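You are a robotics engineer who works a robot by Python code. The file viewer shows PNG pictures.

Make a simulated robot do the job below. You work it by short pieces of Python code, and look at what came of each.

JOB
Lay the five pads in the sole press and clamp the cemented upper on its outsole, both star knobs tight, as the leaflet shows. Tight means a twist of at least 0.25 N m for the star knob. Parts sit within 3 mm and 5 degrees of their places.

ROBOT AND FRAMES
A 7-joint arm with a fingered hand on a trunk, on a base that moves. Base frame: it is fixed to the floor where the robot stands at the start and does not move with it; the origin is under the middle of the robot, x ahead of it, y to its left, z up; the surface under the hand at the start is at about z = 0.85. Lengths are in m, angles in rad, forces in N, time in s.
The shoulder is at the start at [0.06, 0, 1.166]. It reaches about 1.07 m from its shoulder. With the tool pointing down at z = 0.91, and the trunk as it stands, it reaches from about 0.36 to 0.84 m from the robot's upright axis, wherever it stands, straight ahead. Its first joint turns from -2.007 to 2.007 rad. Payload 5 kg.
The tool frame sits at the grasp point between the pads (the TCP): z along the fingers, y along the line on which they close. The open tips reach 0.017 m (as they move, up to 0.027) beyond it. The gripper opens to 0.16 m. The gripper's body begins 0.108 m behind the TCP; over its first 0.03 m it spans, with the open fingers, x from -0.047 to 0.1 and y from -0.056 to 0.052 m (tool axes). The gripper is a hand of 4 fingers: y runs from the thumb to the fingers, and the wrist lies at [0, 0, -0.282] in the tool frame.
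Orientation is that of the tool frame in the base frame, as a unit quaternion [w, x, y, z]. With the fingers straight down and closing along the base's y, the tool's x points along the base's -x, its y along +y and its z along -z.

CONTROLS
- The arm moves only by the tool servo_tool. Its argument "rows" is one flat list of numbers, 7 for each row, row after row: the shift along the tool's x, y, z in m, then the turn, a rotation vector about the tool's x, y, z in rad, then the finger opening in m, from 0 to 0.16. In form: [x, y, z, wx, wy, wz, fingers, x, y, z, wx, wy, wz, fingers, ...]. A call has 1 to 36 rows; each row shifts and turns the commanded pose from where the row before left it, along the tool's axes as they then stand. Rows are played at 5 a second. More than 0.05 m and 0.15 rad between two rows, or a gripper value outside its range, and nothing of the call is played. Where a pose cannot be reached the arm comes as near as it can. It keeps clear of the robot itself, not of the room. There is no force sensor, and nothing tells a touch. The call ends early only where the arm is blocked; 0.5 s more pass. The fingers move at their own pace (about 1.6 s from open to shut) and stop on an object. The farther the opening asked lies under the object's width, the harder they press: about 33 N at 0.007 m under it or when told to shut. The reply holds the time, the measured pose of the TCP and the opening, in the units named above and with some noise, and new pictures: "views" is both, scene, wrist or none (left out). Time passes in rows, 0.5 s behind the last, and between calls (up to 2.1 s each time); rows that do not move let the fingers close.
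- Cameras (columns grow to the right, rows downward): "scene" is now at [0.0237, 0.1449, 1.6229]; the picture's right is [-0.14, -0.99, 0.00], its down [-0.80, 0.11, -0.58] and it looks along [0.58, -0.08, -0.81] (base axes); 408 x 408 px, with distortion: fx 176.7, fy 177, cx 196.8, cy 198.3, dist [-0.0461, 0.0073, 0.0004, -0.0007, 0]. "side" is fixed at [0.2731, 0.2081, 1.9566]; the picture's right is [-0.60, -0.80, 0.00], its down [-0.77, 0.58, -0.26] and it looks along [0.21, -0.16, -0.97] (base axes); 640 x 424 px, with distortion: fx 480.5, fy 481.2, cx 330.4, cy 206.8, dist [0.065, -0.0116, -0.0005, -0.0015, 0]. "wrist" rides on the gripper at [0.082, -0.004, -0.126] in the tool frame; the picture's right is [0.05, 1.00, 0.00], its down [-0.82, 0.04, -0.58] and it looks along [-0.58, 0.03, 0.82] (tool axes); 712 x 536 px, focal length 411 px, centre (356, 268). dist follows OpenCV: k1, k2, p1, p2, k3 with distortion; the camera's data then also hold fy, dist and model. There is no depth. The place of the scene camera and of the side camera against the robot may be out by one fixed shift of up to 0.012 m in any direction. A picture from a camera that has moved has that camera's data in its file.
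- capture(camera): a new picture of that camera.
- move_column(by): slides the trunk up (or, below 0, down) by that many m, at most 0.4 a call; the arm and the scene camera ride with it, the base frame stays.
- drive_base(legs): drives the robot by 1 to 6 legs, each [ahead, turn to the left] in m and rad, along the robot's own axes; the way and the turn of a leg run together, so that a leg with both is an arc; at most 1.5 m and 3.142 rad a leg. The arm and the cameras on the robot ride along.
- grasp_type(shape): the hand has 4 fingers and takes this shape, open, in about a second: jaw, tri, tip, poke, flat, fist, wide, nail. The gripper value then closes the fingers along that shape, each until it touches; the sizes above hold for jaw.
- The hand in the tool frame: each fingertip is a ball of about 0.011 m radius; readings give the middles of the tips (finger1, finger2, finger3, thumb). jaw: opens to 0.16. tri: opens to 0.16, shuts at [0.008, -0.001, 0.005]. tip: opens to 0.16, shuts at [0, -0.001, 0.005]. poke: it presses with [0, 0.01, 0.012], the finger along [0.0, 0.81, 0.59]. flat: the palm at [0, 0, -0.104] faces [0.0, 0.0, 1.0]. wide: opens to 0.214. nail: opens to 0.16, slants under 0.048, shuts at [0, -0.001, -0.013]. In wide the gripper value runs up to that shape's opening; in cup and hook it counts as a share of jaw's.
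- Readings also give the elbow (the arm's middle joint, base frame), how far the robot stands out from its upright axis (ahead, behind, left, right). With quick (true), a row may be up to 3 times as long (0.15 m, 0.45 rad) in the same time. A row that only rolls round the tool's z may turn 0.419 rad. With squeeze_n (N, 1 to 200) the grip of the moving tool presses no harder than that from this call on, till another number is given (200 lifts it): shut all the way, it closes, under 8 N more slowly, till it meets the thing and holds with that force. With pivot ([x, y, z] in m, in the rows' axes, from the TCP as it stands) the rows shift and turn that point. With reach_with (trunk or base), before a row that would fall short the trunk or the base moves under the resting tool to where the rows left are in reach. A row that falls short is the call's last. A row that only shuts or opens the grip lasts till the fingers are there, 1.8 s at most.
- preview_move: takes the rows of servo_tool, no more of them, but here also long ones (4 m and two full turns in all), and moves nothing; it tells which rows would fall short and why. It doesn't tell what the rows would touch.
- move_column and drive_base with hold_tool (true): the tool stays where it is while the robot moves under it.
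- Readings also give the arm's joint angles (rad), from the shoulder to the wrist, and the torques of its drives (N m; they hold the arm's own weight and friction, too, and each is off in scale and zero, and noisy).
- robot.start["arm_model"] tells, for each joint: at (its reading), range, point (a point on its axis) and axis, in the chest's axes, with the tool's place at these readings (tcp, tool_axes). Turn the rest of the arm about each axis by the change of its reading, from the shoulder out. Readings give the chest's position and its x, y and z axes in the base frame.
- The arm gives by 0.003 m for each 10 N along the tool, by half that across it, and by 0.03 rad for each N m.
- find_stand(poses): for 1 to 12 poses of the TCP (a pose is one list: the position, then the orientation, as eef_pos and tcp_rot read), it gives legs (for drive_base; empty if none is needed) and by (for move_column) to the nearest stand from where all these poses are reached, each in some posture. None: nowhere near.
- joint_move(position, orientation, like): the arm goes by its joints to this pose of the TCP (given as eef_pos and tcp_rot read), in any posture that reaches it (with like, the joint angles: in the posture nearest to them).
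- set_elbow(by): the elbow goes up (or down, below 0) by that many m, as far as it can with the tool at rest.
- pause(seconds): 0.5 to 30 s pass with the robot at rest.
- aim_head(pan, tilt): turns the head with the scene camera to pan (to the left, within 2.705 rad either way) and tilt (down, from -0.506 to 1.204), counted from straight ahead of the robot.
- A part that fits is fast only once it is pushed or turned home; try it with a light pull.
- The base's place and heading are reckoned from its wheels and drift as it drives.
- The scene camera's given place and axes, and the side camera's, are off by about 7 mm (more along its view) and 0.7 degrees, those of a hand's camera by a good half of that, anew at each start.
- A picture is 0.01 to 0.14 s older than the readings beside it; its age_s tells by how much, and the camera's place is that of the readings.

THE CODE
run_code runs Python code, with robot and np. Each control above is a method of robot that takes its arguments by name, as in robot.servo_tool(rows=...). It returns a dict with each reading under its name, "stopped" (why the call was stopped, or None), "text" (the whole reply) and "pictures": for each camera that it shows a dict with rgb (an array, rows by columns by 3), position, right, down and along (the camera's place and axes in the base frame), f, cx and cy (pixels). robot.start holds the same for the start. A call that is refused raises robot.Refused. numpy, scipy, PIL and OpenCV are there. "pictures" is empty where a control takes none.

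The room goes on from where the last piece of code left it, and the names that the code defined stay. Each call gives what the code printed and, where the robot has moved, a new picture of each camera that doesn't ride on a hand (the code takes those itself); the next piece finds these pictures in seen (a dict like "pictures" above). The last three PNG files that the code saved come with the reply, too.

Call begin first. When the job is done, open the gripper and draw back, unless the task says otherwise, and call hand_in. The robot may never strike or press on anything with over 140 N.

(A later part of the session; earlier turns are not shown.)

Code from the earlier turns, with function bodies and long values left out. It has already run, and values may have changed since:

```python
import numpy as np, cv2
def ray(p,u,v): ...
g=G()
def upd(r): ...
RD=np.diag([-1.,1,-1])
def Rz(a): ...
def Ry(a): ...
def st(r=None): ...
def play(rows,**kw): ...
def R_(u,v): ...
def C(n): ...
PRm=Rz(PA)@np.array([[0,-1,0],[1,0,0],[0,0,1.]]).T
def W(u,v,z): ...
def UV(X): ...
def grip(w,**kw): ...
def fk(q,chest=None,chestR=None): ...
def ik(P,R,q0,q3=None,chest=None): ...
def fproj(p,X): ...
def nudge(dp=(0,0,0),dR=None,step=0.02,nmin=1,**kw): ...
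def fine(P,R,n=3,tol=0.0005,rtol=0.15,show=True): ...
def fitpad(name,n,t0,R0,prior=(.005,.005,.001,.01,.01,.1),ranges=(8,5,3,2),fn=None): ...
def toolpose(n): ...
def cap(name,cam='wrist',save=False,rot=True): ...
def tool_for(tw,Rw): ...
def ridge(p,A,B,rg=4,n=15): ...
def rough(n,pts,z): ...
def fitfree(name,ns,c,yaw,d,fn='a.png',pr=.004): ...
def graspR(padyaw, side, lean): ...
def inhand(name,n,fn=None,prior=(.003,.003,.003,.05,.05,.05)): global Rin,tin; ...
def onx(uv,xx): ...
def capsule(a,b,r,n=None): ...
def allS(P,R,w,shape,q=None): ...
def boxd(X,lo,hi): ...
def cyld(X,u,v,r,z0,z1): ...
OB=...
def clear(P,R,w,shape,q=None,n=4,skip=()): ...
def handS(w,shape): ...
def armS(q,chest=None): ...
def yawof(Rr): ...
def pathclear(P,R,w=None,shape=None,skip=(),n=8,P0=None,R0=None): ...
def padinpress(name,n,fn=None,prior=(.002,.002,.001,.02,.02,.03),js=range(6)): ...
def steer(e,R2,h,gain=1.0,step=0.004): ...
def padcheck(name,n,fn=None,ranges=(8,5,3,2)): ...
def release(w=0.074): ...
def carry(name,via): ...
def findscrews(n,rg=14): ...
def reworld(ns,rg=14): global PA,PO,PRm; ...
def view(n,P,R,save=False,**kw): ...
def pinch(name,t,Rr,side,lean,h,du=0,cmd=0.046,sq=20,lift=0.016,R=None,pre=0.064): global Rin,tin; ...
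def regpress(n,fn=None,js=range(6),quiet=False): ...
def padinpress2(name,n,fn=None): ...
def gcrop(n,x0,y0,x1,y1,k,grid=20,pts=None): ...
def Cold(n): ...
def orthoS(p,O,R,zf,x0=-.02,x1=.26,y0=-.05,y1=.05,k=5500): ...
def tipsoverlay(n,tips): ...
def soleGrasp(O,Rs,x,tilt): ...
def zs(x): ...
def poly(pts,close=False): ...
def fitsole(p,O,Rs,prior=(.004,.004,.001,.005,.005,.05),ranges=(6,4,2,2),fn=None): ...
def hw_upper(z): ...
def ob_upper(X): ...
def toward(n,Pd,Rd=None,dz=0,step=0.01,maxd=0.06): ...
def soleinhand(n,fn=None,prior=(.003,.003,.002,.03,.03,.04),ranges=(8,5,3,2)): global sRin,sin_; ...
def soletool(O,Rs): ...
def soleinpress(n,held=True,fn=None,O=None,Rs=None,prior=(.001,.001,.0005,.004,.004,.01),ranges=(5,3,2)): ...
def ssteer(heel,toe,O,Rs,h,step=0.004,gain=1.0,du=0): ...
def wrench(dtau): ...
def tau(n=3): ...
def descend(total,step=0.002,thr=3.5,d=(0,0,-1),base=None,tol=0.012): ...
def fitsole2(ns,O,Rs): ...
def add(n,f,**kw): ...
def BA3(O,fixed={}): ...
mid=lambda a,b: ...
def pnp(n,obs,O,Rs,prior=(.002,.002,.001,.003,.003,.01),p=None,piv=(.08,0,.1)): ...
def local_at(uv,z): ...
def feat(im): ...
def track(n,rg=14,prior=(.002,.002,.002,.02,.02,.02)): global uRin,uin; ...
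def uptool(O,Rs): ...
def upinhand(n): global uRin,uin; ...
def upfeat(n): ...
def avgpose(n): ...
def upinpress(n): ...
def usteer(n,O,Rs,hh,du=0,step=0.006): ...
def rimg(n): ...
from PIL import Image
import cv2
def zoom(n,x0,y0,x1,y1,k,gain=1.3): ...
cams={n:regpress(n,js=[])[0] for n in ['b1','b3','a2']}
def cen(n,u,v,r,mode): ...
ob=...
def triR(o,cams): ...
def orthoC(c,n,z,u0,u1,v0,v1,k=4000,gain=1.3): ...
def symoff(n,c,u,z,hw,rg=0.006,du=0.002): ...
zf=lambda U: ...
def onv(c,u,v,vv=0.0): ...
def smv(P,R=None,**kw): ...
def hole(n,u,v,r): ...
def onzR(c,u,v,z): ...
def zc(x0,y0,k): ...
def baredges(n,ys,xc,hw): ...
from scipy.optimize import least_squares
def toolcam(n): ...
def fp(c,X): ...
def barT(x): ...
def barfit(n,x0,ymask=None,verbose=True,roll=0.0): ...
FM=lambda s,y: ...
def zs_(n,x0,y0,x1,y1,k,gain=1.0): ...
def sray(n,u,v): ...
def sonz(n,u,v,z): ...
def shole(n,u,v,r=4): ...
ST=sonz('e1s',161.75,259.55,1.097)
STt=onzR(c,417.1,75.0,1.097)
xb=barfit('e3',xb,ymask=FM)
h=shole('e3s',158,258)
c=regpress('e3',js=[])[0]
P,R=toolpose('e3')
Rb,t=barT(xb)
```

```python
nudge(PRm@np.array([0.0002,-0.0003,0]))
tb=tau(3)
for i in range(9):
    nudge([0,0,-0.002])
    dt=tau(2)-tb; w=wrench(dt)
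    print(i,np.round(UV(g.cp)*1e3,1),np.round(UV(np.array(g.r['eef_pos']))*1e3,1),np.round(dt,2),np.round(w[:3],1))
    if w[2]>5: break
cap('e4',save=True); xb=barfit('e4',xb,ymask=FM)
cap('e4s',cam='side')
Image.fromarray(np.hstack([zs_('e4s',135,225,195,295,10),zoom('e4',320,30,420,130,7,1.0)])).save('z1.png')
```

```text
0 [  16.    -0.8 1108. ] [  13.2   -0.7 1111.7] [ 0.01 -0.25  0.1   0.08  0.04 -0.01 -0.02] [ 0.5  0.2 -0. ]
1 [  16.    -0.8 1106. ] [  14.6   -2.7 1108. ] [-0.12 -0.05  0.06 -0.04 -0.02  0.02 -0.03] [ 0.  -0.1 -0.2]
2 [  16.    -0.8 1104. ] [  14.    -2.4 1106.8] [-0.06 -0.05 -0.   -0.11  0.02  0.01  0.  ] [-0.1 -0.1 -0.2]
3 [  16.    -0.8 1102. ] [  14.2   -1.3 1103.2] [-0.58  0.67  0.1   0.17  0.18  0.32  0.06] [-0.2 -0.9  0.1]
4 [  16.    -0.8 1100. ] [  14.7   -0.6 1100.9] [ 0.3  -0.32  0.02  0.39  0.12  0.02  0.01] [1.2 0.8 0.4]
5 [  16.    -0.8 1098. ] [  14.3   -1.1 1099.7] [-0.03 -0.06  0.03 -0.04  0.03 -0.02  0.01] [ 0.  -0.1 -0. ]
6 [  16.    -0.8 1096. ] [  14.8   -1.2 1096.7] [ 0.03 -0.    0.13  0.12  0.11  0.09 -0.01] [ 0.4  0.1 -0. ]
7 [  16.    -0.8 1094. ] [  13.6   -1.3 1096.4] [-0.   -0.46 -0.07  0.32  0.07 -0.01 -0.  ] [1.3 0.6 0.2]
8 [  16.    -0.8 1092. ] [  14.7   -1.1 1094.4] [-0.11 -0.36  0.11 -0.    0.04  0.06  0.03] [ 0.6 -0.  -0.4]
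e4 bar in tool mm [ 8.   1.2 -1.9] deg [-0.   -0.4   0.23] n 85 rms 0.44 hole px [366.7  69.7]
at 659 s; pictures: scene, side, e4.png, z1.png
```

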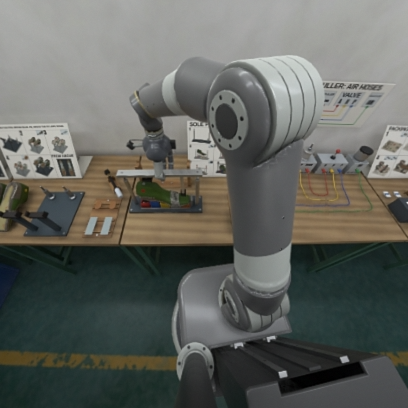

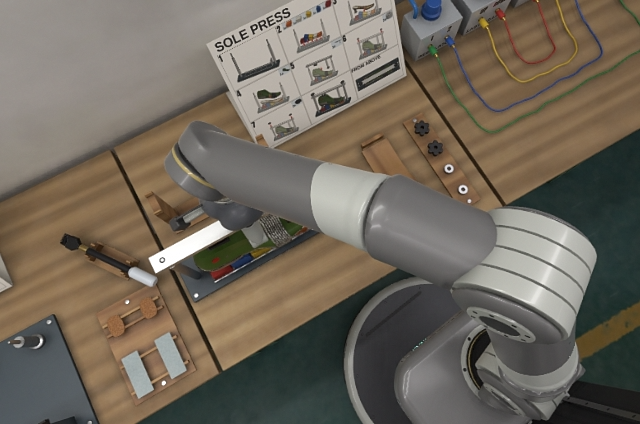

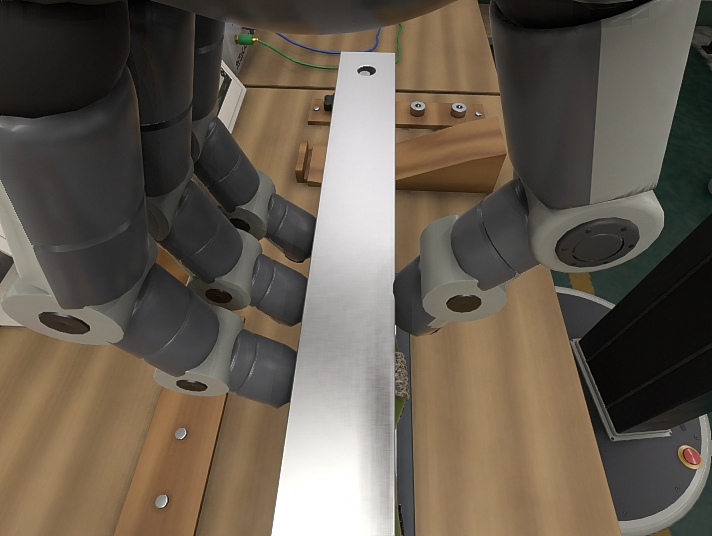

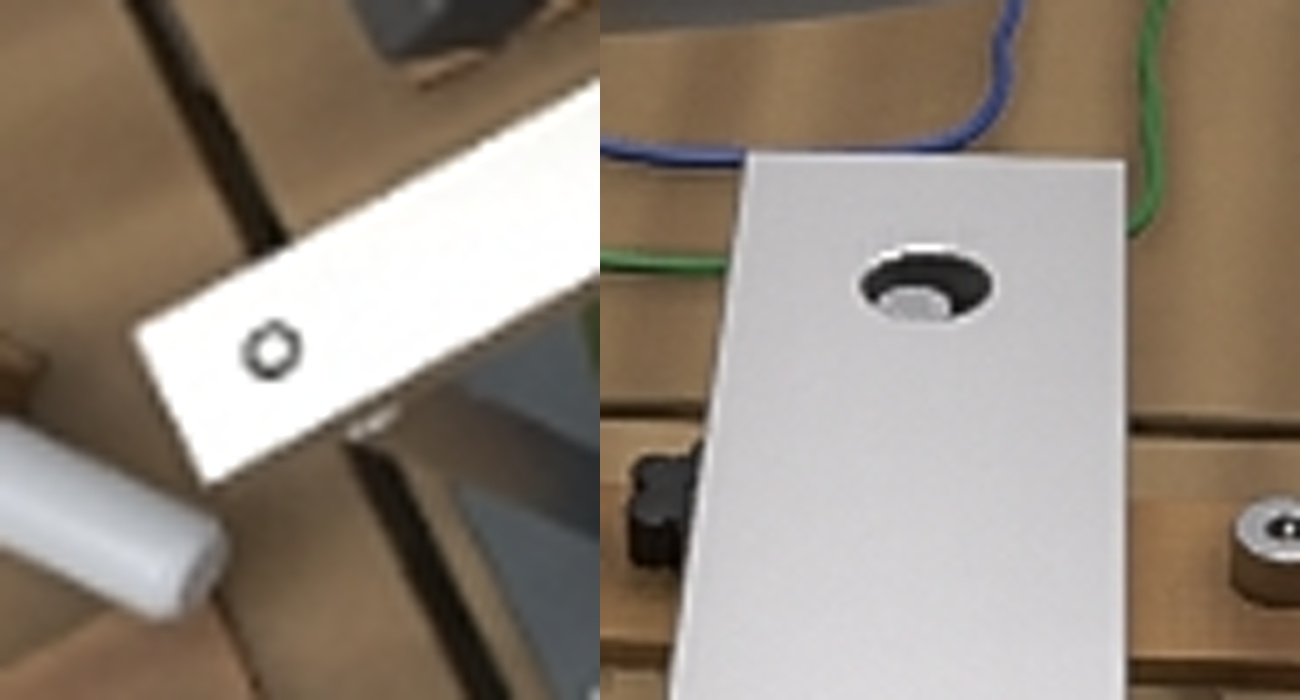

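```python
nudge(PRm@np.array([0,0.0005,0]))
nudge([0,0,-0.016],step=0.002)
for i in range(12):
    dt=tau(2)-tb; w=wrench(dt)
    print(i,np.round(UV(g.cp)*1e3,1),np.round(UV(np.array(g.r['eef_pos']))*1e3,1),np.round(dt,2),np.round(w[:3],1))
    if w[2]>4.5: break
    nudge([0,0,-0.002])
cap('e5',save=True); xb2=barfit('e5',xb,ymask=FM)
```

```text
0 [  16.    -0.3 1076. ] [  14.2   -0.4 1078.1] [ 0.21 -0.61  0.16  0.39  0.04  0.02 -0.02] [ 1.7  0.8 -0.1]
1 [  16.    -0.3 1074. ] [  13.8   -1.8 1075.5] [-0.18 -0.83  0.39  0.38  0.02 -0.02  0.01] [ 2.1  0.3 -0.2]
2 [  16.    -0.3 1072. ] [  14.8   -1.3 1074.5] [ 0.2  -0.6   0.28  0.42  0.04 -0.01 -0.01] [1.8 0.7 0. ]
3 [  16.    -0.3 1070. ] [  13.4   -0.7 1072.7] [-0.03 -0.47  0.13  0.47  0.03 -0.04  0.  ] [1.7 0.5 0.3]
4 [  16.    -0.3 1068. ] [  14.    -0.  1070.9] [-0.07 -0.77  0.39  0.52  0.04  0.05 -0.  ] [ 2.3  0.5 -0.2]
5 [  16.    -0.3 1066. ] [  14.1   -0.5 1067.6] [-0.13 -0.66  0.12  0.57  0.02 -0.01  0.  ] [2.1 0.7 0.2]
6 [  16.    -0.3 1064. ] [  13.7   -1.7 1065.9] [ 0.23 -0.36  0.31  0.74  0.06  0.06 -0.02] [2.1 0.8 0.5]
7 [  16.    -0.3 1062. ] [  14.5   -1.5 1064.6] [-0.   -0.5   0.13  0.46  0.05 -0.03  0.02] [1.7 0.5 0.3]
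8 [  16.    -0.3 1060. ] [  15.2   -1.5 1062. ] [ 0.35 -0.59  0.29  0.94  0.08 -0.07 -0.05] [2.8 1.3 0.8]
9 [  16.    -0.3 1058. ] [  15.2   -0.4 1060.5] [-0.03  1.1   0.42  0.97  0.03 -0.09 -0.02] [ 0.6 -0.3  2.6]
10 [  16.    -0.3 1056. ] [  15.2   -0.6 1060.2] [-1.    3.29  0.6   3.45  0.34  0.39  0.02] [ 3.3 -0.6  7. ]
e5 bar in tool mm [ 8.1  1.3 -2.1] deg [ 0.   -0.07  0.18] n 85 rms 0.14 hole px [365.5  71. ]
at 670 s; pictures: scene, side, e5.png
```

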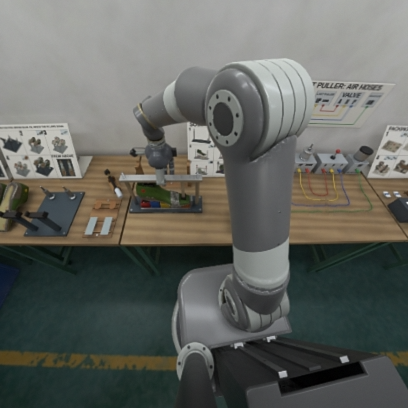

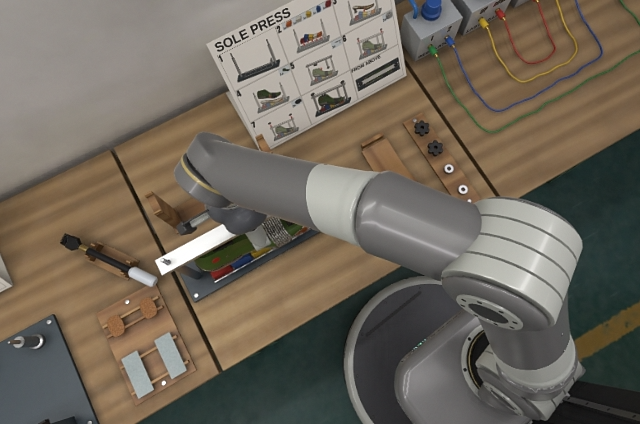

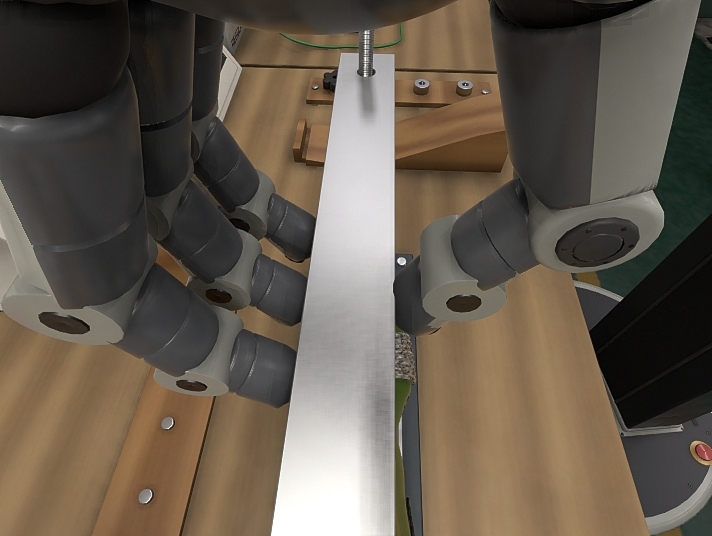

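```python
nudge([0,0,0.0007])
play([[0,0,0,0,0,0,0.025]]*2+[[0,0,0,0,0,0,0.030]]*2+[[0,0,0,0,0,0,0.035]]*2+[[0,0,0,0,0,0,0.042]]*2+[[0,0,0,0,0,0,0.06]]*2); g.grip=0.06
cap('e6'); xb2=barfit('e6',xb,ymask=FM)
nudge([0,0,0.07],step=0.015)
OB['bar']=lambda X: boxd(X,(-0.175,-0.016,1.05),(0.177,0.016,1.067))
OB['rod']=lambda X: boxd(X,(0.072,-0.015,0.9),(0.102,0.015,1.06))
smv(W(0.01,-0.06,1.17),Rz(-60)@RD,step=0.03)
smv(W(0.0,-0.10,1.14),Rz(-7.41)@Ry(-22)@RD,step=0.03,grip=0.16)
smv(W(0.0,-0.115,1.06),Rz(-7.41)@Ry(-24)@RD,step=0.03); st()
cap('f1',save=True)
```

```text
e6 bar in tool mm [ 7.6  1.4 -4. ] deg [0.   0.11 0.13] n 87 rms 0.33 hole px [364.5  68. ]
clear [('bar', 50), ('rod', 61), ('shoe', 82), ('postR', 102)] q [-0.25  0.15  0.26  1.76 -0.46  1.47 -0.43] lim 0.47 ikerr 0.0
clear [('bar', 80), ('rod', 105), ('postL', 112), ('shoe', 113)] q [-0.35 -0.07  0.35  2.14 -0.61  0.98 -0.78] lim 0.24 ikerr 0.0
clear [('bar', 57), ('shoe', 60), ('postL', 78), ('rod', 85)] q [-0.33  0.02  0.45  2.3  -0.77  0.75 -0.43] lim 0.27 ikerr 0.0
t 680.1 pos [0.4323 0.2409 1.0634] err(mm) [-0.9  2.   3.4] rot err(deg) [-0.1 -0.1 -0.2] gap 0.1601 stop None 
  q [-0.283, 0.012, 0.499, 2.29, -0.77, 0.763, -0.429] tau [0.2, -14.64, 0.96, -8.93, -0.37, -0.49, 0.05] elb [0.0954, 0.0281, 1.5507] chestz 1.167
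at 680 s; pictures: scene, side, f1.png
```

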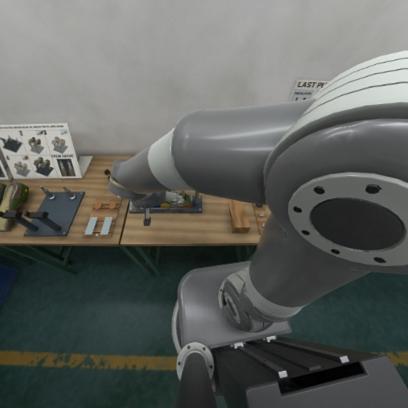

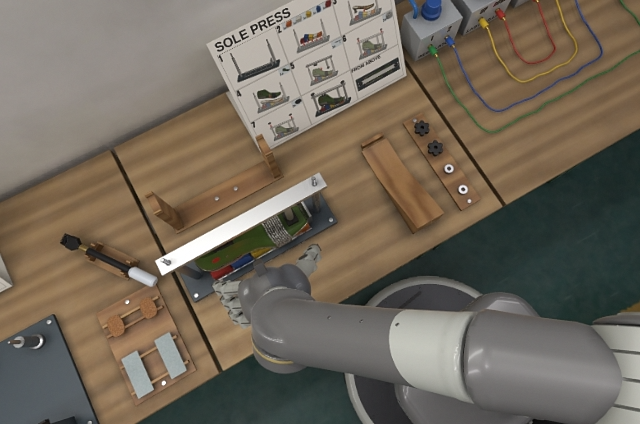

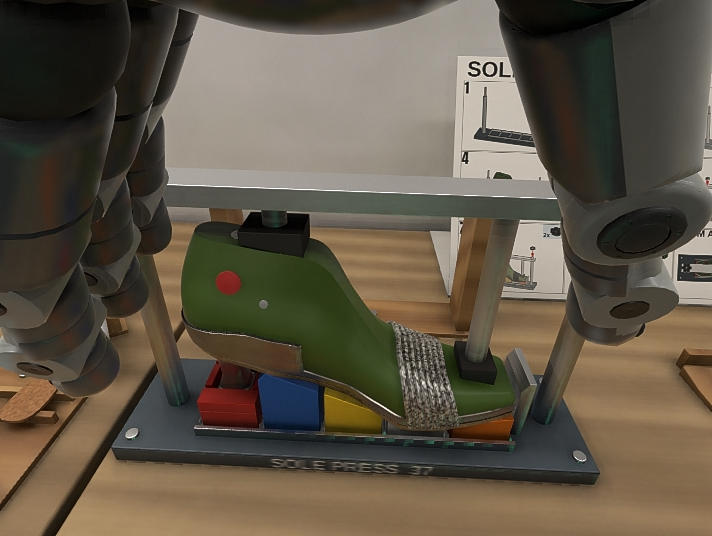

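```python
c=regpress('f1',js=[])[0]
print('RD',np.round(onv(c,*cen('f1',228,283,17,'red'),-0.0241)*1e3,1),'RV',np.round(onv(c,*cen('f1',263,304,8,'g'),-0.0257)*1e3,1))
print('before',np.round(onv(cams['b1'],*ob['RDr']['b1'],-0.0241)*1e3,1),np.round(onv(cams['b1'],*ob['RVr']['b1'],-0.0257)*1e3,1))
R=Rz(-7.41)@Ry(-30)@RD
smv(W(-0.15,-0.07,1.03),R,step=0.03)
cap('f2')
smv(W(0.0,-0.09,1.04),Rz(-7.41)@Ry(-20)@RD,step=0.03)
smv(W(0.15,-0.075,1.03),Rz(-7.41)@Ry(-15)@RD,step=0.03); st()
cap('f3',save=True)
Image.fromarray(np.hstack([zoom('f2',280,60,520,300,3,1.2),zoom('f3',220,60,460,300,3,1.2)])).save('z1.png')
```

```text
reg: shift [ 0.6 -0.4  0.2] rot [ 0.2 -0.1 -0.8] n [9] ['A', 'D'] res [0.3, 0.0, 0.1]
RD [ -83.   -24.1 1004. ] RV [-61.4 -25.7 989.4]
before [ -83.1  -24.1 1004.6] [-61.7 -25.7 990.1]
clear [('bar', 33), ('shoe', 33), ('postL', 46), ('pads', 70)] q [-0.51  0.43  0.5   1.93 -1.23  0.96 -0.06] lim 0.64 ikerr 0.0
clear [('bar', 23), ('shoe', 25), ('postL', 32), ('rod', 60)] q [-0.24  0.12  0.47  2.23 -0.73  0.74 -0.53] lim 0.34 ikerr 0.0
clear [('shoe', 17), ('bar', 20), ('rod', 22), ('postR', 62)] q [ 0.24 -0.03  0.52  2.39 -0.33  0.63 -1.18] lim 0.18 ikerr 0.0
t 685.2 pos [0.453  0.0874 1.0334] err(mm) [-0.5  2.4  3.4] rot err(deg) [ 0.2 -0.3 -0.1] gap 0.1601 stop None 
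  q [0.045, -0.04, 0.328, 2.389, -0.337, 0.642, -1.18] tau [-0.48, -12.47, 1.24, -8.81, -0.07, -0.44, 0.05] elb [0.0832, 0.012, 1.5526] chestz 1.167
at 685 s; pictures: scene, side, f3.png, z1.png
```

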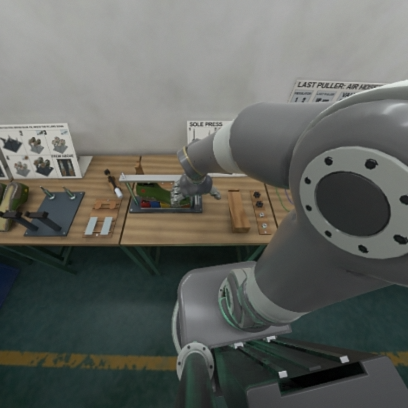

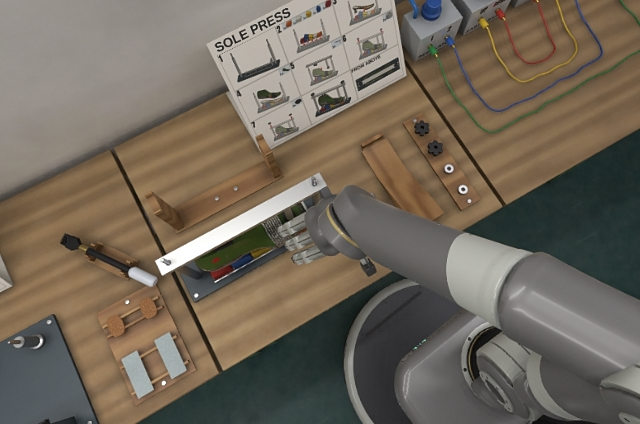

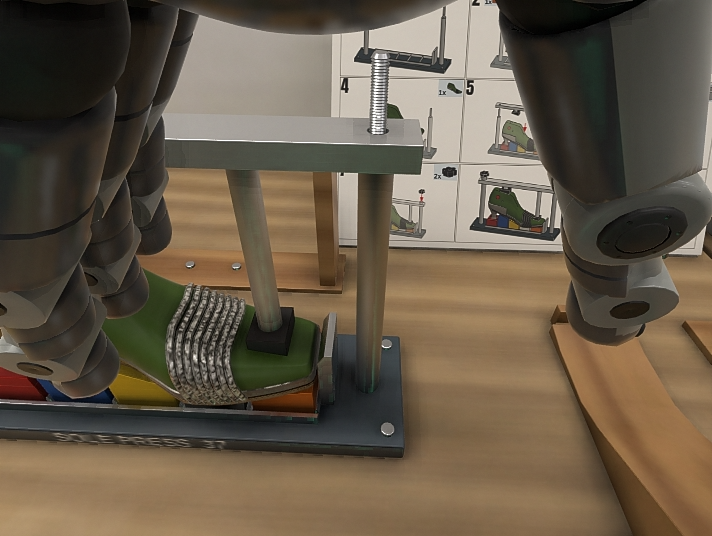

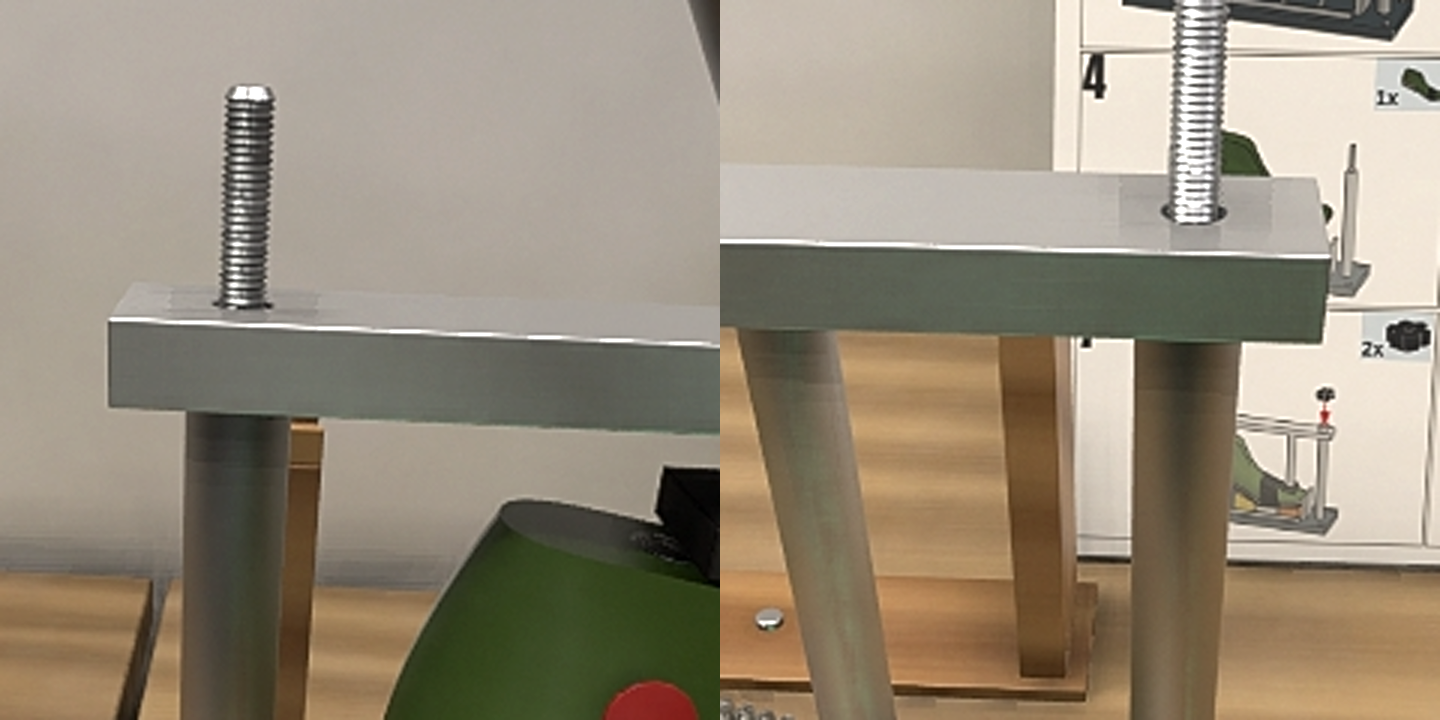

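```python
for n,p in [('f2',(280+243/3,60+305/3)),('f2',(280+249/3,60+88/3)),('f3',(220+(1194-720)/3,60+212/3)),('f3',(380,55))]:
    print(n,np.round(onv(C(n),*p,0.0)*1e3,1))
print(UV(np.array([0.42,-0.245,0.86])),UV(np.array([0.36,-0.24,0.86])),UV(np.array([0.535,-0.257,0.86])),UV(np.array([0.478,-0.25,0.86])))
smv(W(0.2,-0.10,1.08),Rz(-7.41)@RD,step=0.03)
smv(W(0.35,-0.06,1.03),Rz(-7.41)@RD,step=0.04)
smv(np.array([0.45,-0.25,0.96]),Rz(-7.41)@RD,step=0.04); st()
cap('g1',save=True)
```

```text
f2 [-152.7    0.  1064.3]
f2 [-152.9    0.  1096.7]
f3 [ 157.2    0.  1064.2]
f3 [ 156.8    0.  1095.8]
[ 0.4816 -0.0657  0.86  ] [ 0.4844 -0.1259  0.86  ] [0.4787 0.0499 0.86  ] [ 0.4791 -0.0075  0.86  ]
clear [('bar', 20), ('rod', 22), ('shoe', 37), ('postR', 58)] q [ 0.23 -0.05  0.33  2.24 -0.28  1.12 -1.66] lim 0.26 ikerr 0.0
clear [('bar', 23), ('postR', 34), ('rod', 44), ('shoe', 99)] q [ 0.49  0.11  0.21  2.2  -0.29  0.97 -1.96] lim 0.37 ikerr 0.0
clear [('upper', 28), ('bar', 72), ('postR', 83), ('table', 93)] q [ 0.58  0.37  0.01  2.06 -0.22  0.83 -2.22] lim 0.5 ikerr 0.0
t 689.8 pos [ 0.4488 -0.2464  0.9636] err(mm) [-1.2  3.6  3.6] rot err(deg) [ 0.1 -0.   0.1] gap 0.1601 stop None 
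  q [0.55, 0.358, -0.023, 2.066, -0.204, 0.838, -2.243] tau [-0.75, -22.9, 0.96, -7.61, -0.02, -0.06, 0.03] elb [0.2048, -0.091, 1.5176] chestz 1.1672
at 690 s; pictures: scene, side, g1.png
```

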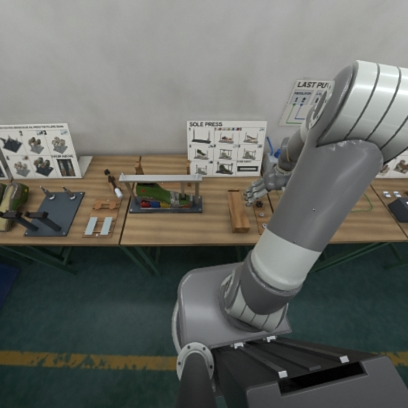

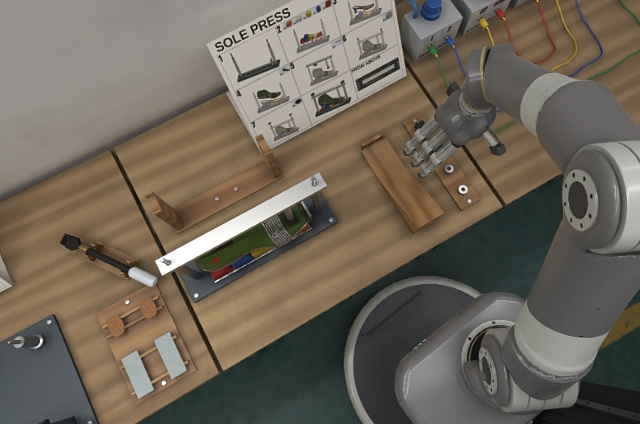

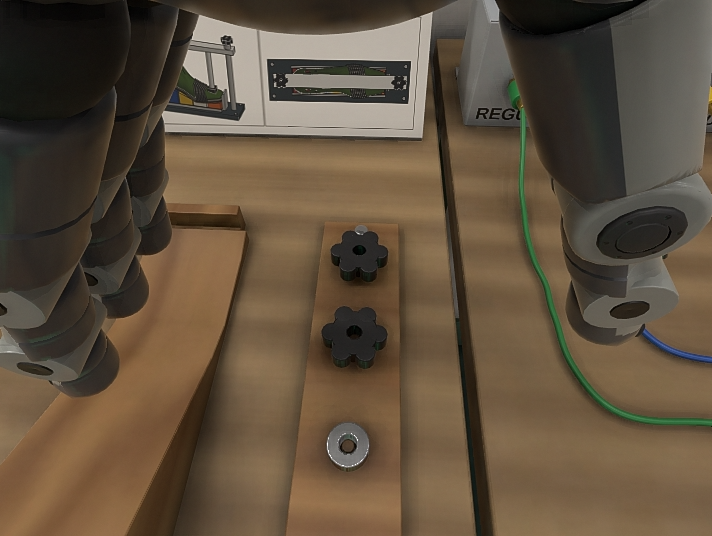

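```python
smv(np.array([0.40,-0.25,0.97]),Rz(-7.41)@Ry(10)@RD,step=0.04)
cap('g2')
smv(W(0.47,-0.04,1.0),Rz(-55)@RD,step=0.04,grip=0.12)
smv(W(0.45,-0.04,0.97),Rz(-97.41)@Ry(-10)@RD,step=0.04,grip=0.16); st()
cap('g3',save=True)
Image.fromarray(np.hstack([zoom('g1',310,215,410,485,4,1.5),zoom('g2',300,130,410,400,4,1.5)])).save('z1.png')
cap('g2b')
```

```text
clear [('upper', 28), ('table', 93), ('leaflet', 183), ('postR', 212)] q [ 0.57  0.36 -0.02  2.05 -0.37  1.04 -2.24] lim 0.51 ikerr 0.0
clear [('upper', 33), ('table', 98), ('leaflet', 150), ('bar', 199)] q [ 0.5   0.28 -0.06  2.07 -0.22  0.93 -1.43] lim 0.5 ikerr 0.0
clear [('upper', 39), ('table', 98), ('leaflet', 143), ('bar', 148)] q [ 0.25  0.3  -0.17  2.16 -0.39  0.75 -0.32] lim 0.4 ikerr 0.0
t 694.8 pos [ 0.4505 -0.2148  0.972 ] err(mm) [0.9 2.2 2. ] rot err(deg) [-0.1  0.  -0. ] gap 0.1596 stop None 
  q [0.093, 0.304, -0.344, 2.161, -0.309, 0.752, -0.394] tau [-0.02, -20.36, -0.16, -7.67, -0.22, -0.19, 0.0] elb [0.2076, -0.0278, 1.525] chestz 1.1672
at 695 s; pictures: scene, side, g3.png, z1.png
```

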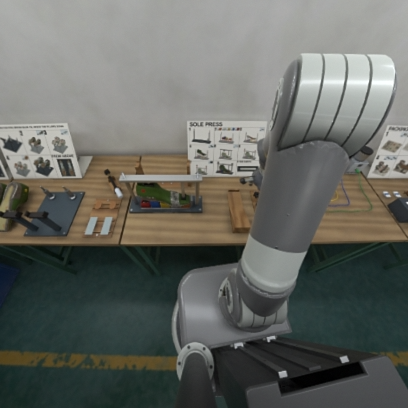

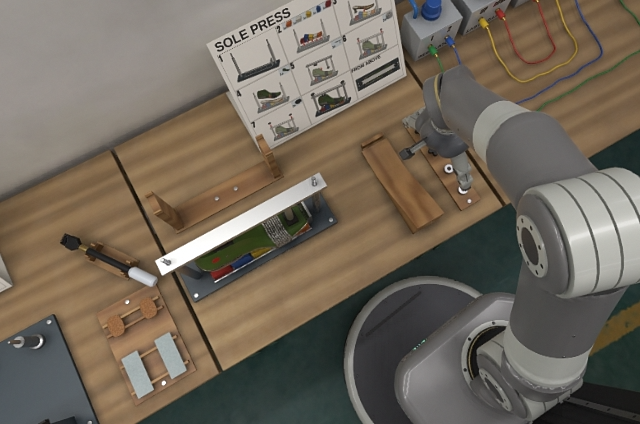

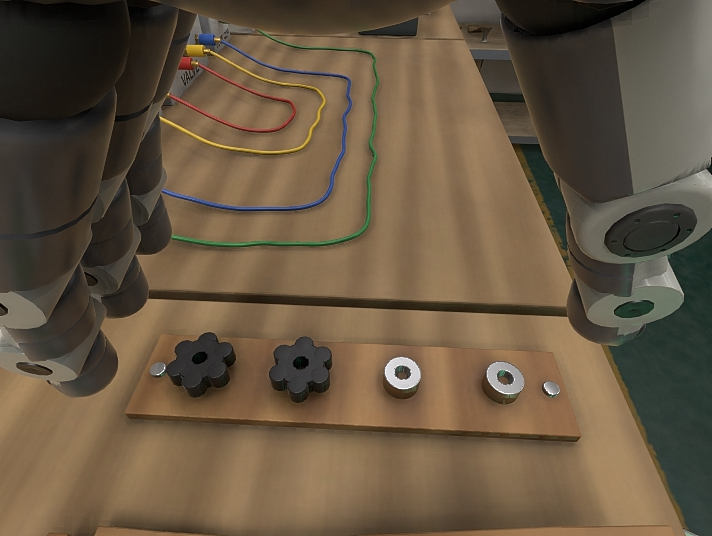

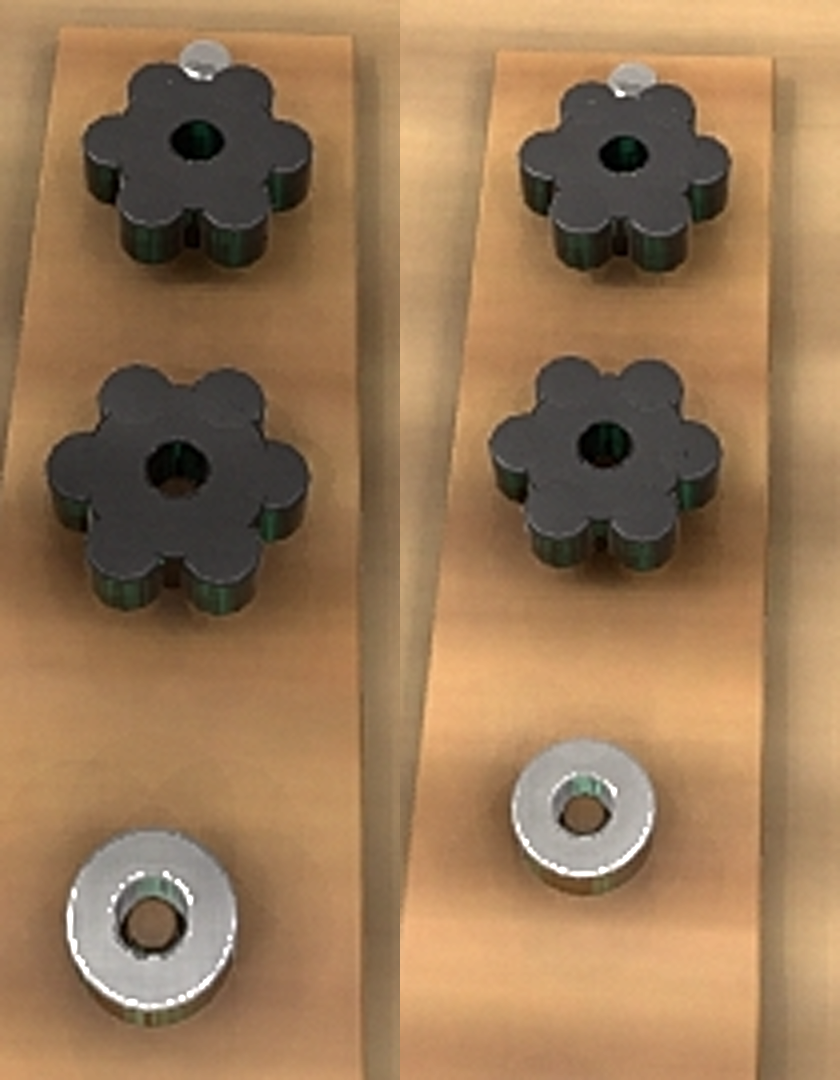

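```python
Image.fromarray(zoom('g3',140,320,570,420,3,1.6)).save('z1.png')
z1=zc(310,215,4); z2=zc(300,130,4)
cm={n:C(n) for n in ['g1','g2','g3']}
O={'K2':{'g1':z1(197,141),'g2':z2(624-400,154),'g3':(199.3,357)},'K1':{'g1':z1(177,468),'g2':z2(605-400,444),'g3':(300.5,362.5)},'S1':{'g1':z1(152,917),'g2':z2(583-400,807),'g3':(402,372.3)}}
XP={}
for k,o in O.items():
    X,res=triR(o,cm); XP[k]=X; print(k,np.round(UV(X)*1e3,1),res)
R=Rz(-97.41)@Ry(-38)@RD
for P in [W(0.43,-0.04,0.93),W(0.44,-0.0,0.94)]:
    print(pathclear(P,R,0.16,'jaw'))
```

```text
K2 [477.6  50.8 877.1] [[-0.1, 1.1], [-0.2, -0.3], [-0.8, -0.6]]
K1 [477.5  -8.6 876.6] [[-0.1, 1.1], [-0.1, -0.4], [-0.5, -0.3]]
S1 [477.5 -68.2 870.8] [[-0.3, 1.5], [-0.2, -0.2], [-1.0, -0.5]]
clear [('upper', -6), ('table', 46), ('bar', 54), ('postR', 55)] q [-0.25  0.51 -0.34  2.23 -1.07  0.79  0.61] lim 0.34 ikerr 0.0
-6
clear [('upper', 7), ('postR', 54), ('table', 56), ('bar', 60)] q [-0.21  0.54 -0.34  2.11 -1.01  0.83  0.49] lim 0.46 ikerr 0.0
7
at 695 s; pictures: z1.png
```

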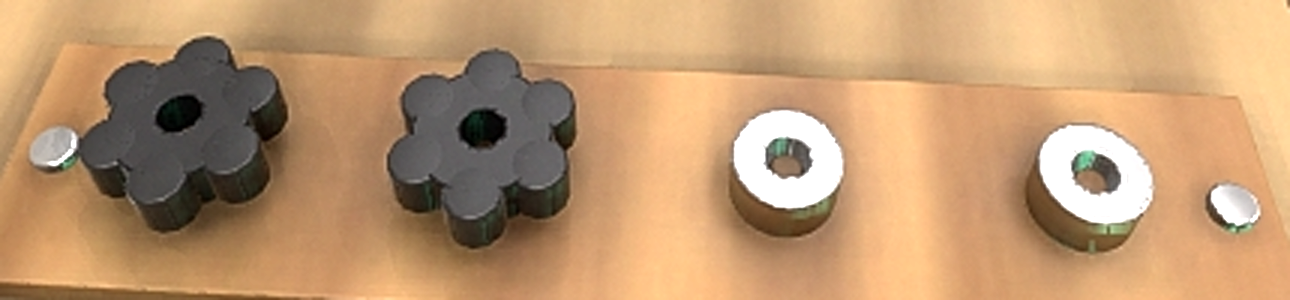

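```python
c=C('g1'); z1=zc(310,215,4)
print('spacer dia',np.linalg.norm(onzR(c,*z1(67,917),0.8708)-onzR(c,*z1(238,917),0.8708)),'hole',np.linalg.norm(onzR(c,*z1(114,912),0.8708)-onzR(c,*z1(190,912),0.8708)))
print('knob dia',np.linalg.norm(onzR(c,*z1(47,468),0.8768)-onzR(c,*z1(308,478),0.8768)),'hole',np.linalg.norm(onzR(c,*z1(145,468),0.8768)-onzR(c,*z1(209,468),0.8768)),'valley',np.linalg.norm(onzR(c,*z1(183,385),0.8768)-onzR(c,*z1(173,557),0.8768)))
c=C('g3'); z3=zc(140,320,3)
def onu(c,u,v,uu):
    d=ray(c,*R_(u,v)); d=d[1] if isinstance(d,tuple) else d
    o=UV(np.array(c['position'])); dd=PRm.T@np.array(d); t=(uu-o[0])/dd[0]; return o+t*dd
a=onzR(c,*z3(787,208),0.8708); print('spacer near top',a,'bottom',onu(c,*z3(784,237),a[0]))
a=onzR(c,*z3(474,219),0.8768); print('knob near top',a,'bottom',onu(c,*z3(476,247),a[0]))
print('S2',onzR(c,*z3(1096,174),0.8708),'S1',onzR(c,*z3(788,158),0.8708))
for nm,o in {'cFL':{'g1':z1(59,28),'g2':z2(497-400,52),'g3':(127.5,414)},'cFR':{'g1':z1(352,36),'g2':z2(773-400,58),'g3':z3(65,45)}}.items():
    X,res=triR(o,cm); print(nm,np.round(UV(X)*1e3,1),res)
smv(W(0.45,-0.04,1.02),Rz(-97.41)@RD,step=0.03)
ims=[]
for sh in ['tri','nail']:
    upd(robot.grasp_type(shape=sh)); g.grip=0.16
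    for w in (0.06,0.04,0.024):
        grip(w)
    cap('t'); ims.append(rimg('t'))
Image.fromarray(np.hstack(ims)).save('z1.png')
```

```text
spacer dia 0.021610937811683852 hole 0.0096206886949681
knob dia 0.037600653423571204 hole 0.00922799695616307 valley 0.027289436623629218
spacer near top [ 0.4671 -0.0673  0.8708] bottom [ 0.4671 -0.0676  0.8595]
knob near top [ 0.4586 -0.0095  0.8768] bottom [ 0.4586 -0.0088  0.8661]
S2 [ 0.4774 -0.1274  0.8708] S1 [ 0.4778 -0.0678  0.8708]
cFL [449.8  88.7 859.7] [[0.1, 0.1], [0.1, -0.7], [0.7, 0.6]]
cFR [504.8  90.3 859. ] [[-0.1, 0.5], [0.0, -0.3], [-0.2, -0.1]]
clear [('upper', 39), ('table', 98), ('leaflet', 131), ('bar', 148)] q [ 0.2   0.24 -0.34  2.07 -0.15  0.98 -0.74] lim 0.49 ikerr 0.0
gap 0.0594 [[0.0296, 0.0403, 0.0069], [-0.0001, 0.0395, 0.0065], [-0.0302, 0.1248, -0.0146], [0.0003, -0.0421, 0.0042]]
gap 0.0413 [[0.03, 0.0313, 0.0063], [0.0002, 0.0312, 0.0058], [-0.0306, 0.1184, -0.0098], [-0.0004, -0.0318, 0.0042]]
gap 0.0233 [[0.0298, 0.0214, 0.0058], [0.0003, 0.0206, 0.006], [-0.0302, 0.1263, -0.0159], [0.0003, -0.0231, 0.002]]
gap 0.0605 [[0.0299, 0.1255, -0.0156], [-0.0002, 0.038, -0.0031], [-0.0309, 0.1217, -0.0124], [-0.0001, -0.0408, -0.0038]]
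gap 0.039 [[0.0299, 0.1244, -0.0143], [0.0, 0.0296, -0.0122], [-0.0299, 0.1217, -0.0132], [-0.0002, -0.0331, -0.0138]]
gap 0.0238 [[0.0296, 0.1243, -0.0145], [-0.0006, 0.0211, -0.0118], [-0.0295, 0.1203, -0.0118], [-0.0007, -0.0248, -0.0154]]
at 708 s; pictures: scene, side, z1.png
```

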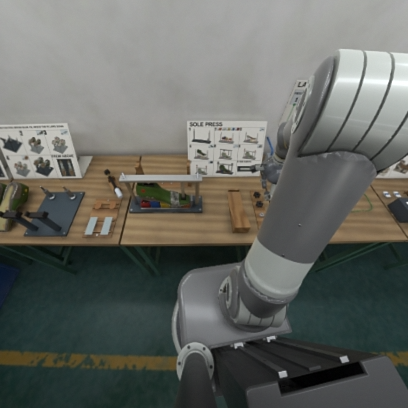

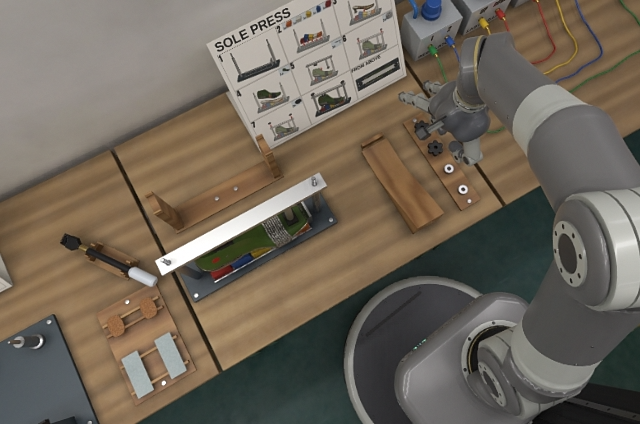

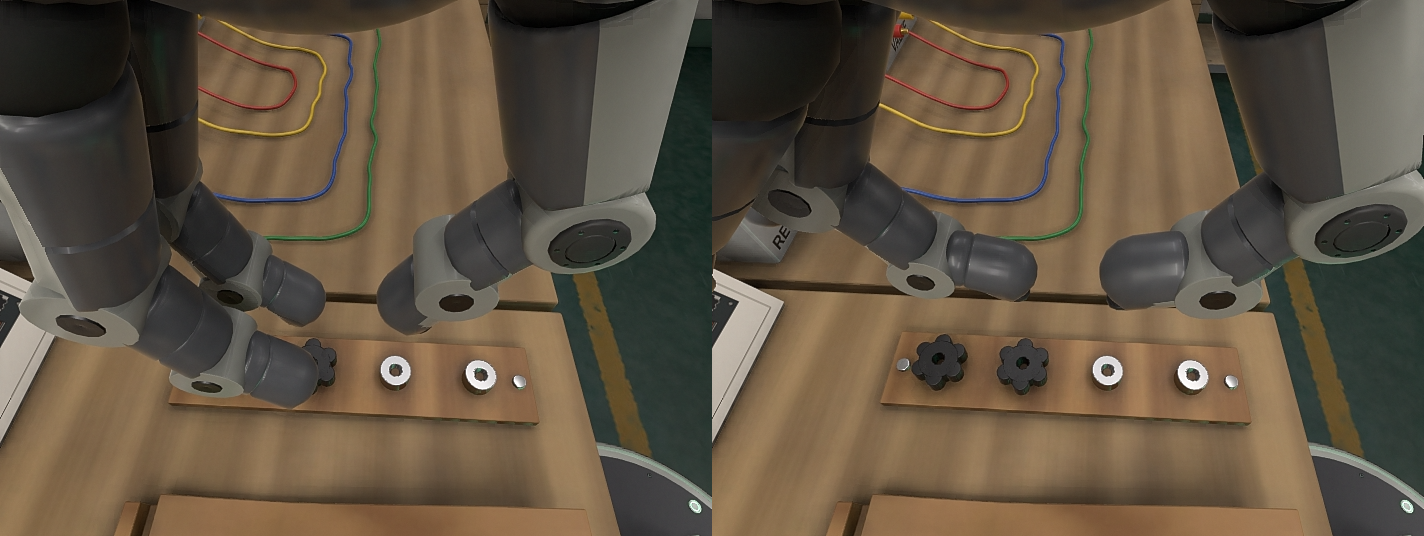

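```python
upd(robot.grasp_type(shape='jaw')); g.grip=0.16
def cradle(X):
    top=np.interp(X[:,1],[-0.165,-0.12,-0.06,-0.02,0.07,0.09],[0.912,0.908,0.885,0.872,0.872,0.875])
    d=np.stack([np.maximum(0.32-X[:,0],X[:,0]-0.397),np.maximum(-0.167-X[:,1],X[:,1]-0.092),X[:,2]-top],1)
    return np.linalg.norm(np.maximum(d,0),axis=1)+np.minimum(d.max(1),0)
OB['upper']=cradle
OB['board']=lambda X: boxd(X,(0.449,-0.165,0.8),(0.506,0.091,0.859))
S2=W(0.4775,-0.1276,0.8708); S1=W(0.4776,-0.068,0.8708)
R=Rz(-7.41)@RD
print(clear(S2+[0,0,0.006],R,0.036,'jaw',n=6))
print(clear(S1+[0,0,0.006],R,0.036,'jaw',n=6))
smv(W(0.47,-0.09,1.0),Rz(-50)@RD,step=0.03,grip=0.06)
q=np.array(g.r['joint angles']); print(ik(S2+[0,0,0.05],R,q), ik(S2+[0,0,0.05],R,q,q3=-0.3))
smv(S2+[0,0,0.05],R,step=0.03,grip=0.038); st()
cap('h2',save=True)
```

```text
[('board', 1), ('table', 10), ('upper', 12), ('leaflet', 230), ('bed', 234), ('postR', 253)]
[('board', 1), ('table', 10), ('upper', 15), ('leaflet', 176), ('bed', 229), ('postR', 239)]
clear [('upper', 102), ('board', 127), ('table', 133), ('leaflet', 155)] q [ 0.33  0.19 -0.3   2.2  -0.15  0.88 -1.6 ] lim 0.36 ikerr 0.0
(array([ 0.4687,  0.3035, -0.211 ,  2.3311, -0.0261,  0.5991, -2.3735]), np.float64(6.229130421618054e-14)) (array([ 0.3864,  0.31  , -0.3   ,  2.3311,  0.0279,  0.6036, -2.4252]), np.float64(8.587914369314842e-13))
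clear [('upper', 16), ('board', 47), ('table', 54), ('bar', 216)] q [ 0.47  0.3  -0.21  2.33 -0.03  0.6  -2.37] lim 0.23 ikerr 0.0
t 713.2 pos [ 0.3572 -0.2317  0.9218] err(mm) [-2.   1.3  1. ] rot err(deg) [ 0.   0.1 -0.2] gap 0.0368 stop None 
  q [0.581, 0.291, -0.087, 2.334, -0.106, 0.602, -2.299] tau [-0.12, -18.89, 1.0, -6.02, 0.08, 0.07, 0.12] elb [0.1814, -0.0839, 1.5266] chestz 1.1672
at 713 s; pictures: scene, side, h2.png
```

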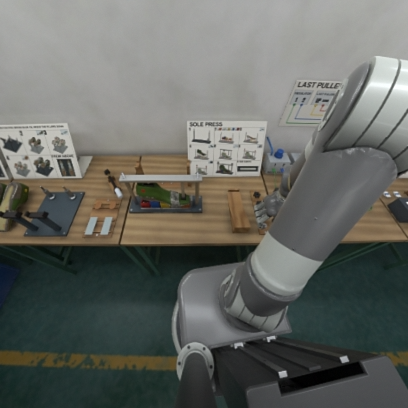

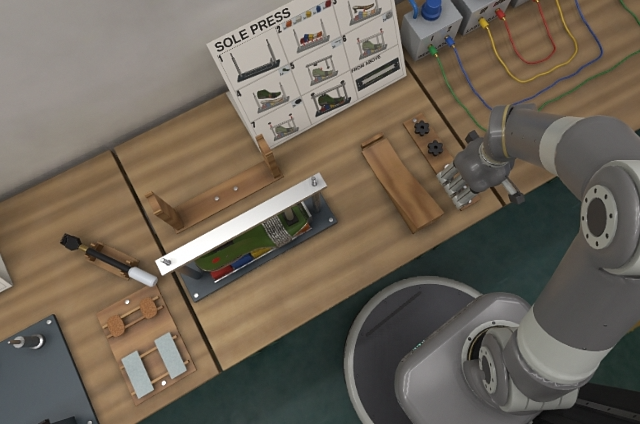

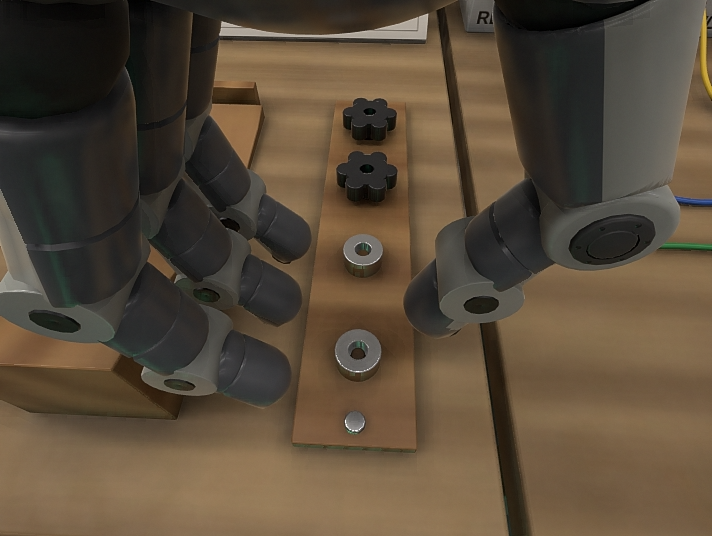

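```python
def circfit(n,c,X0,rads,ax=(np.array([1.,0,0]),np.array([0,1.,0])),angs=None,rg=0.002,free=False,draw=None,sign=None):
    im=cv2.GaussianBlur(g.pics[n]['rgb'].astype('f4'),(0,0),0.6)
    X=np.array(X0,float); e1,e2=ax; e3=np.cross(e1,e2)
    for it,rr in enumerate((rg,rg*0.5,0.0006)):
        pts=[]
        for k,r in enumerate(rads):
            A=np.radians(np.arange(0,360,8) if angs is None or angs[k] is None else angs[k])
            for a in A:
                d=np.cos(a)*e1+np.sin(a)*e2; s=np.linspace(r-rr,r+rr,31)
                px=np.array(fproj(c,X+s[:,None]*d))[:,:2].astype('f4')
                v=cv2.remap(im,px[None,:,0],px[None,:,1],cv2.INTER_CUBIC)[0]
                gr=np.gradient(v,axis=0)
                if sign is None or sign[k] is None: gm=np.linalg.norm(gr,axis=1)
                else: gm=sign[k]*gr[:,2]
                i=np.argmax(gm)
                if 0<i<30: pts.append((r,px[i]))
        o=np.array(c['position']); D=[]
        for r,p in pts:
            d=ray(c,*p); d=d[1] if isinstance(d,tuple) else d; D.append(d)
        D=np.array(D); rs=np.array([r for r,_ in pts])
        def res(x):
            Y=X+x[0]*e1+x[1]*e2+(x[2]*e3 if free else 0); t=((Y-o)@e3)/(D@e3); Q=o+D*t[:,None]
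            return np.r_[(np.linalg.norm(Q-Y,axis=1)-rs-(0 if free else x[2]))*1e3]
        s_=least_squares(res,np.zeros(3),loss='soft_l1',f_scale=0.2,x_scale=1e-3); x=s_.x
        X=X+x[0]*e1+x[1]*e2+(x[2]*e3 if free else 0)
    if draw:
        p=fp(c,X)[0].astype(int); k=6; h=int(draw); x0,y0=p[0]-h,p[1]-h
        z=zoom(n,x0,y0,p[0]+h,p[1]+h,k,1.3)
        for r in rads:
            for a in np.radians(np.arange(0,360,10)):
                q=fp(c,X+r*(np.cos(a)*e1+np.sin(a)*e2))[0]; cv2.circle(z,(int((q[0]-x0+.5)*k),int((q[1]-y0+.5)*k)),2,(255,0,0),-1)
        g.z=z
    return X,x[2],float(np.median(np.abs(s_.fun))),len(rs)
def intool(n,X):
    P,R=toolpose(n); return R.T@(X-P)
X,dr,rs,nn=circfit('h2',C('h2'),S2,[0.0108,0.0048],draw=45,sign=[-1,1]); zz=[g.z]
print(np.round(UV(X)*1e3,1),dr,rs,nn,np.round(intool('h2',X)*1e3,1))
d=intool('h2',X); nudge(g.cR@np.array([d[0],d[1],0]))
smv(np.r_[g.cp[:2],0.887],g.cR,step=0.01,skip=('board',),grip=0.036); st()
cap('h3')
X,dr,rs,nn=circfit('h3',C('h3'),X,[0.0108,0.0048],draw=45,sign=[-1,1]); zz.append(g.z)
print(np.round(UV(X)*1e3,1),dr,rs,nn,np.round(intool('h3',X)*1e3,1))
Image.fromarray(np.hstack(zz)).save('z1.png'); Image.fromarray(rimg('h3')).save('z2.png')
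```

```text
[ 478.2 -126.9  870.8] -7.778152491707052e-05 0.09831293294991755 90 [-0.8 -1.6 50.6]
clear [('upper', 13), ('table', 20), ('leaflet', 234), ('bed', 237)] q [ 0.58  0.39 -0.09  2.33 -0.04  0.49 -2.31] lim 0.23 ikerr 0.0
t 715.0 pos [ 0.3583 -0.2334  0.8877] err(mm) [-1.4  1.2  0.7] rot err(deg) [-0.1  0.1 -0.3] gap 0.0352 stop None 
  q [0.599, 0.38, -0.073, 2.335, -0.065, 0.496, -2.285] tau [-0.11, -20.62, 0.91, -4.86, 0.11, -0.12, 0.03] elb [0.2057, -0.1012, 1.512] chestz 1.1672
[ 478.7 -128.4  870.8] -6.502283943319909e-05 0.15312594157903933 90 [-0.5  0.5 16.7]
at 715 s; pictures: scene, side, z1.png, z2.png
```

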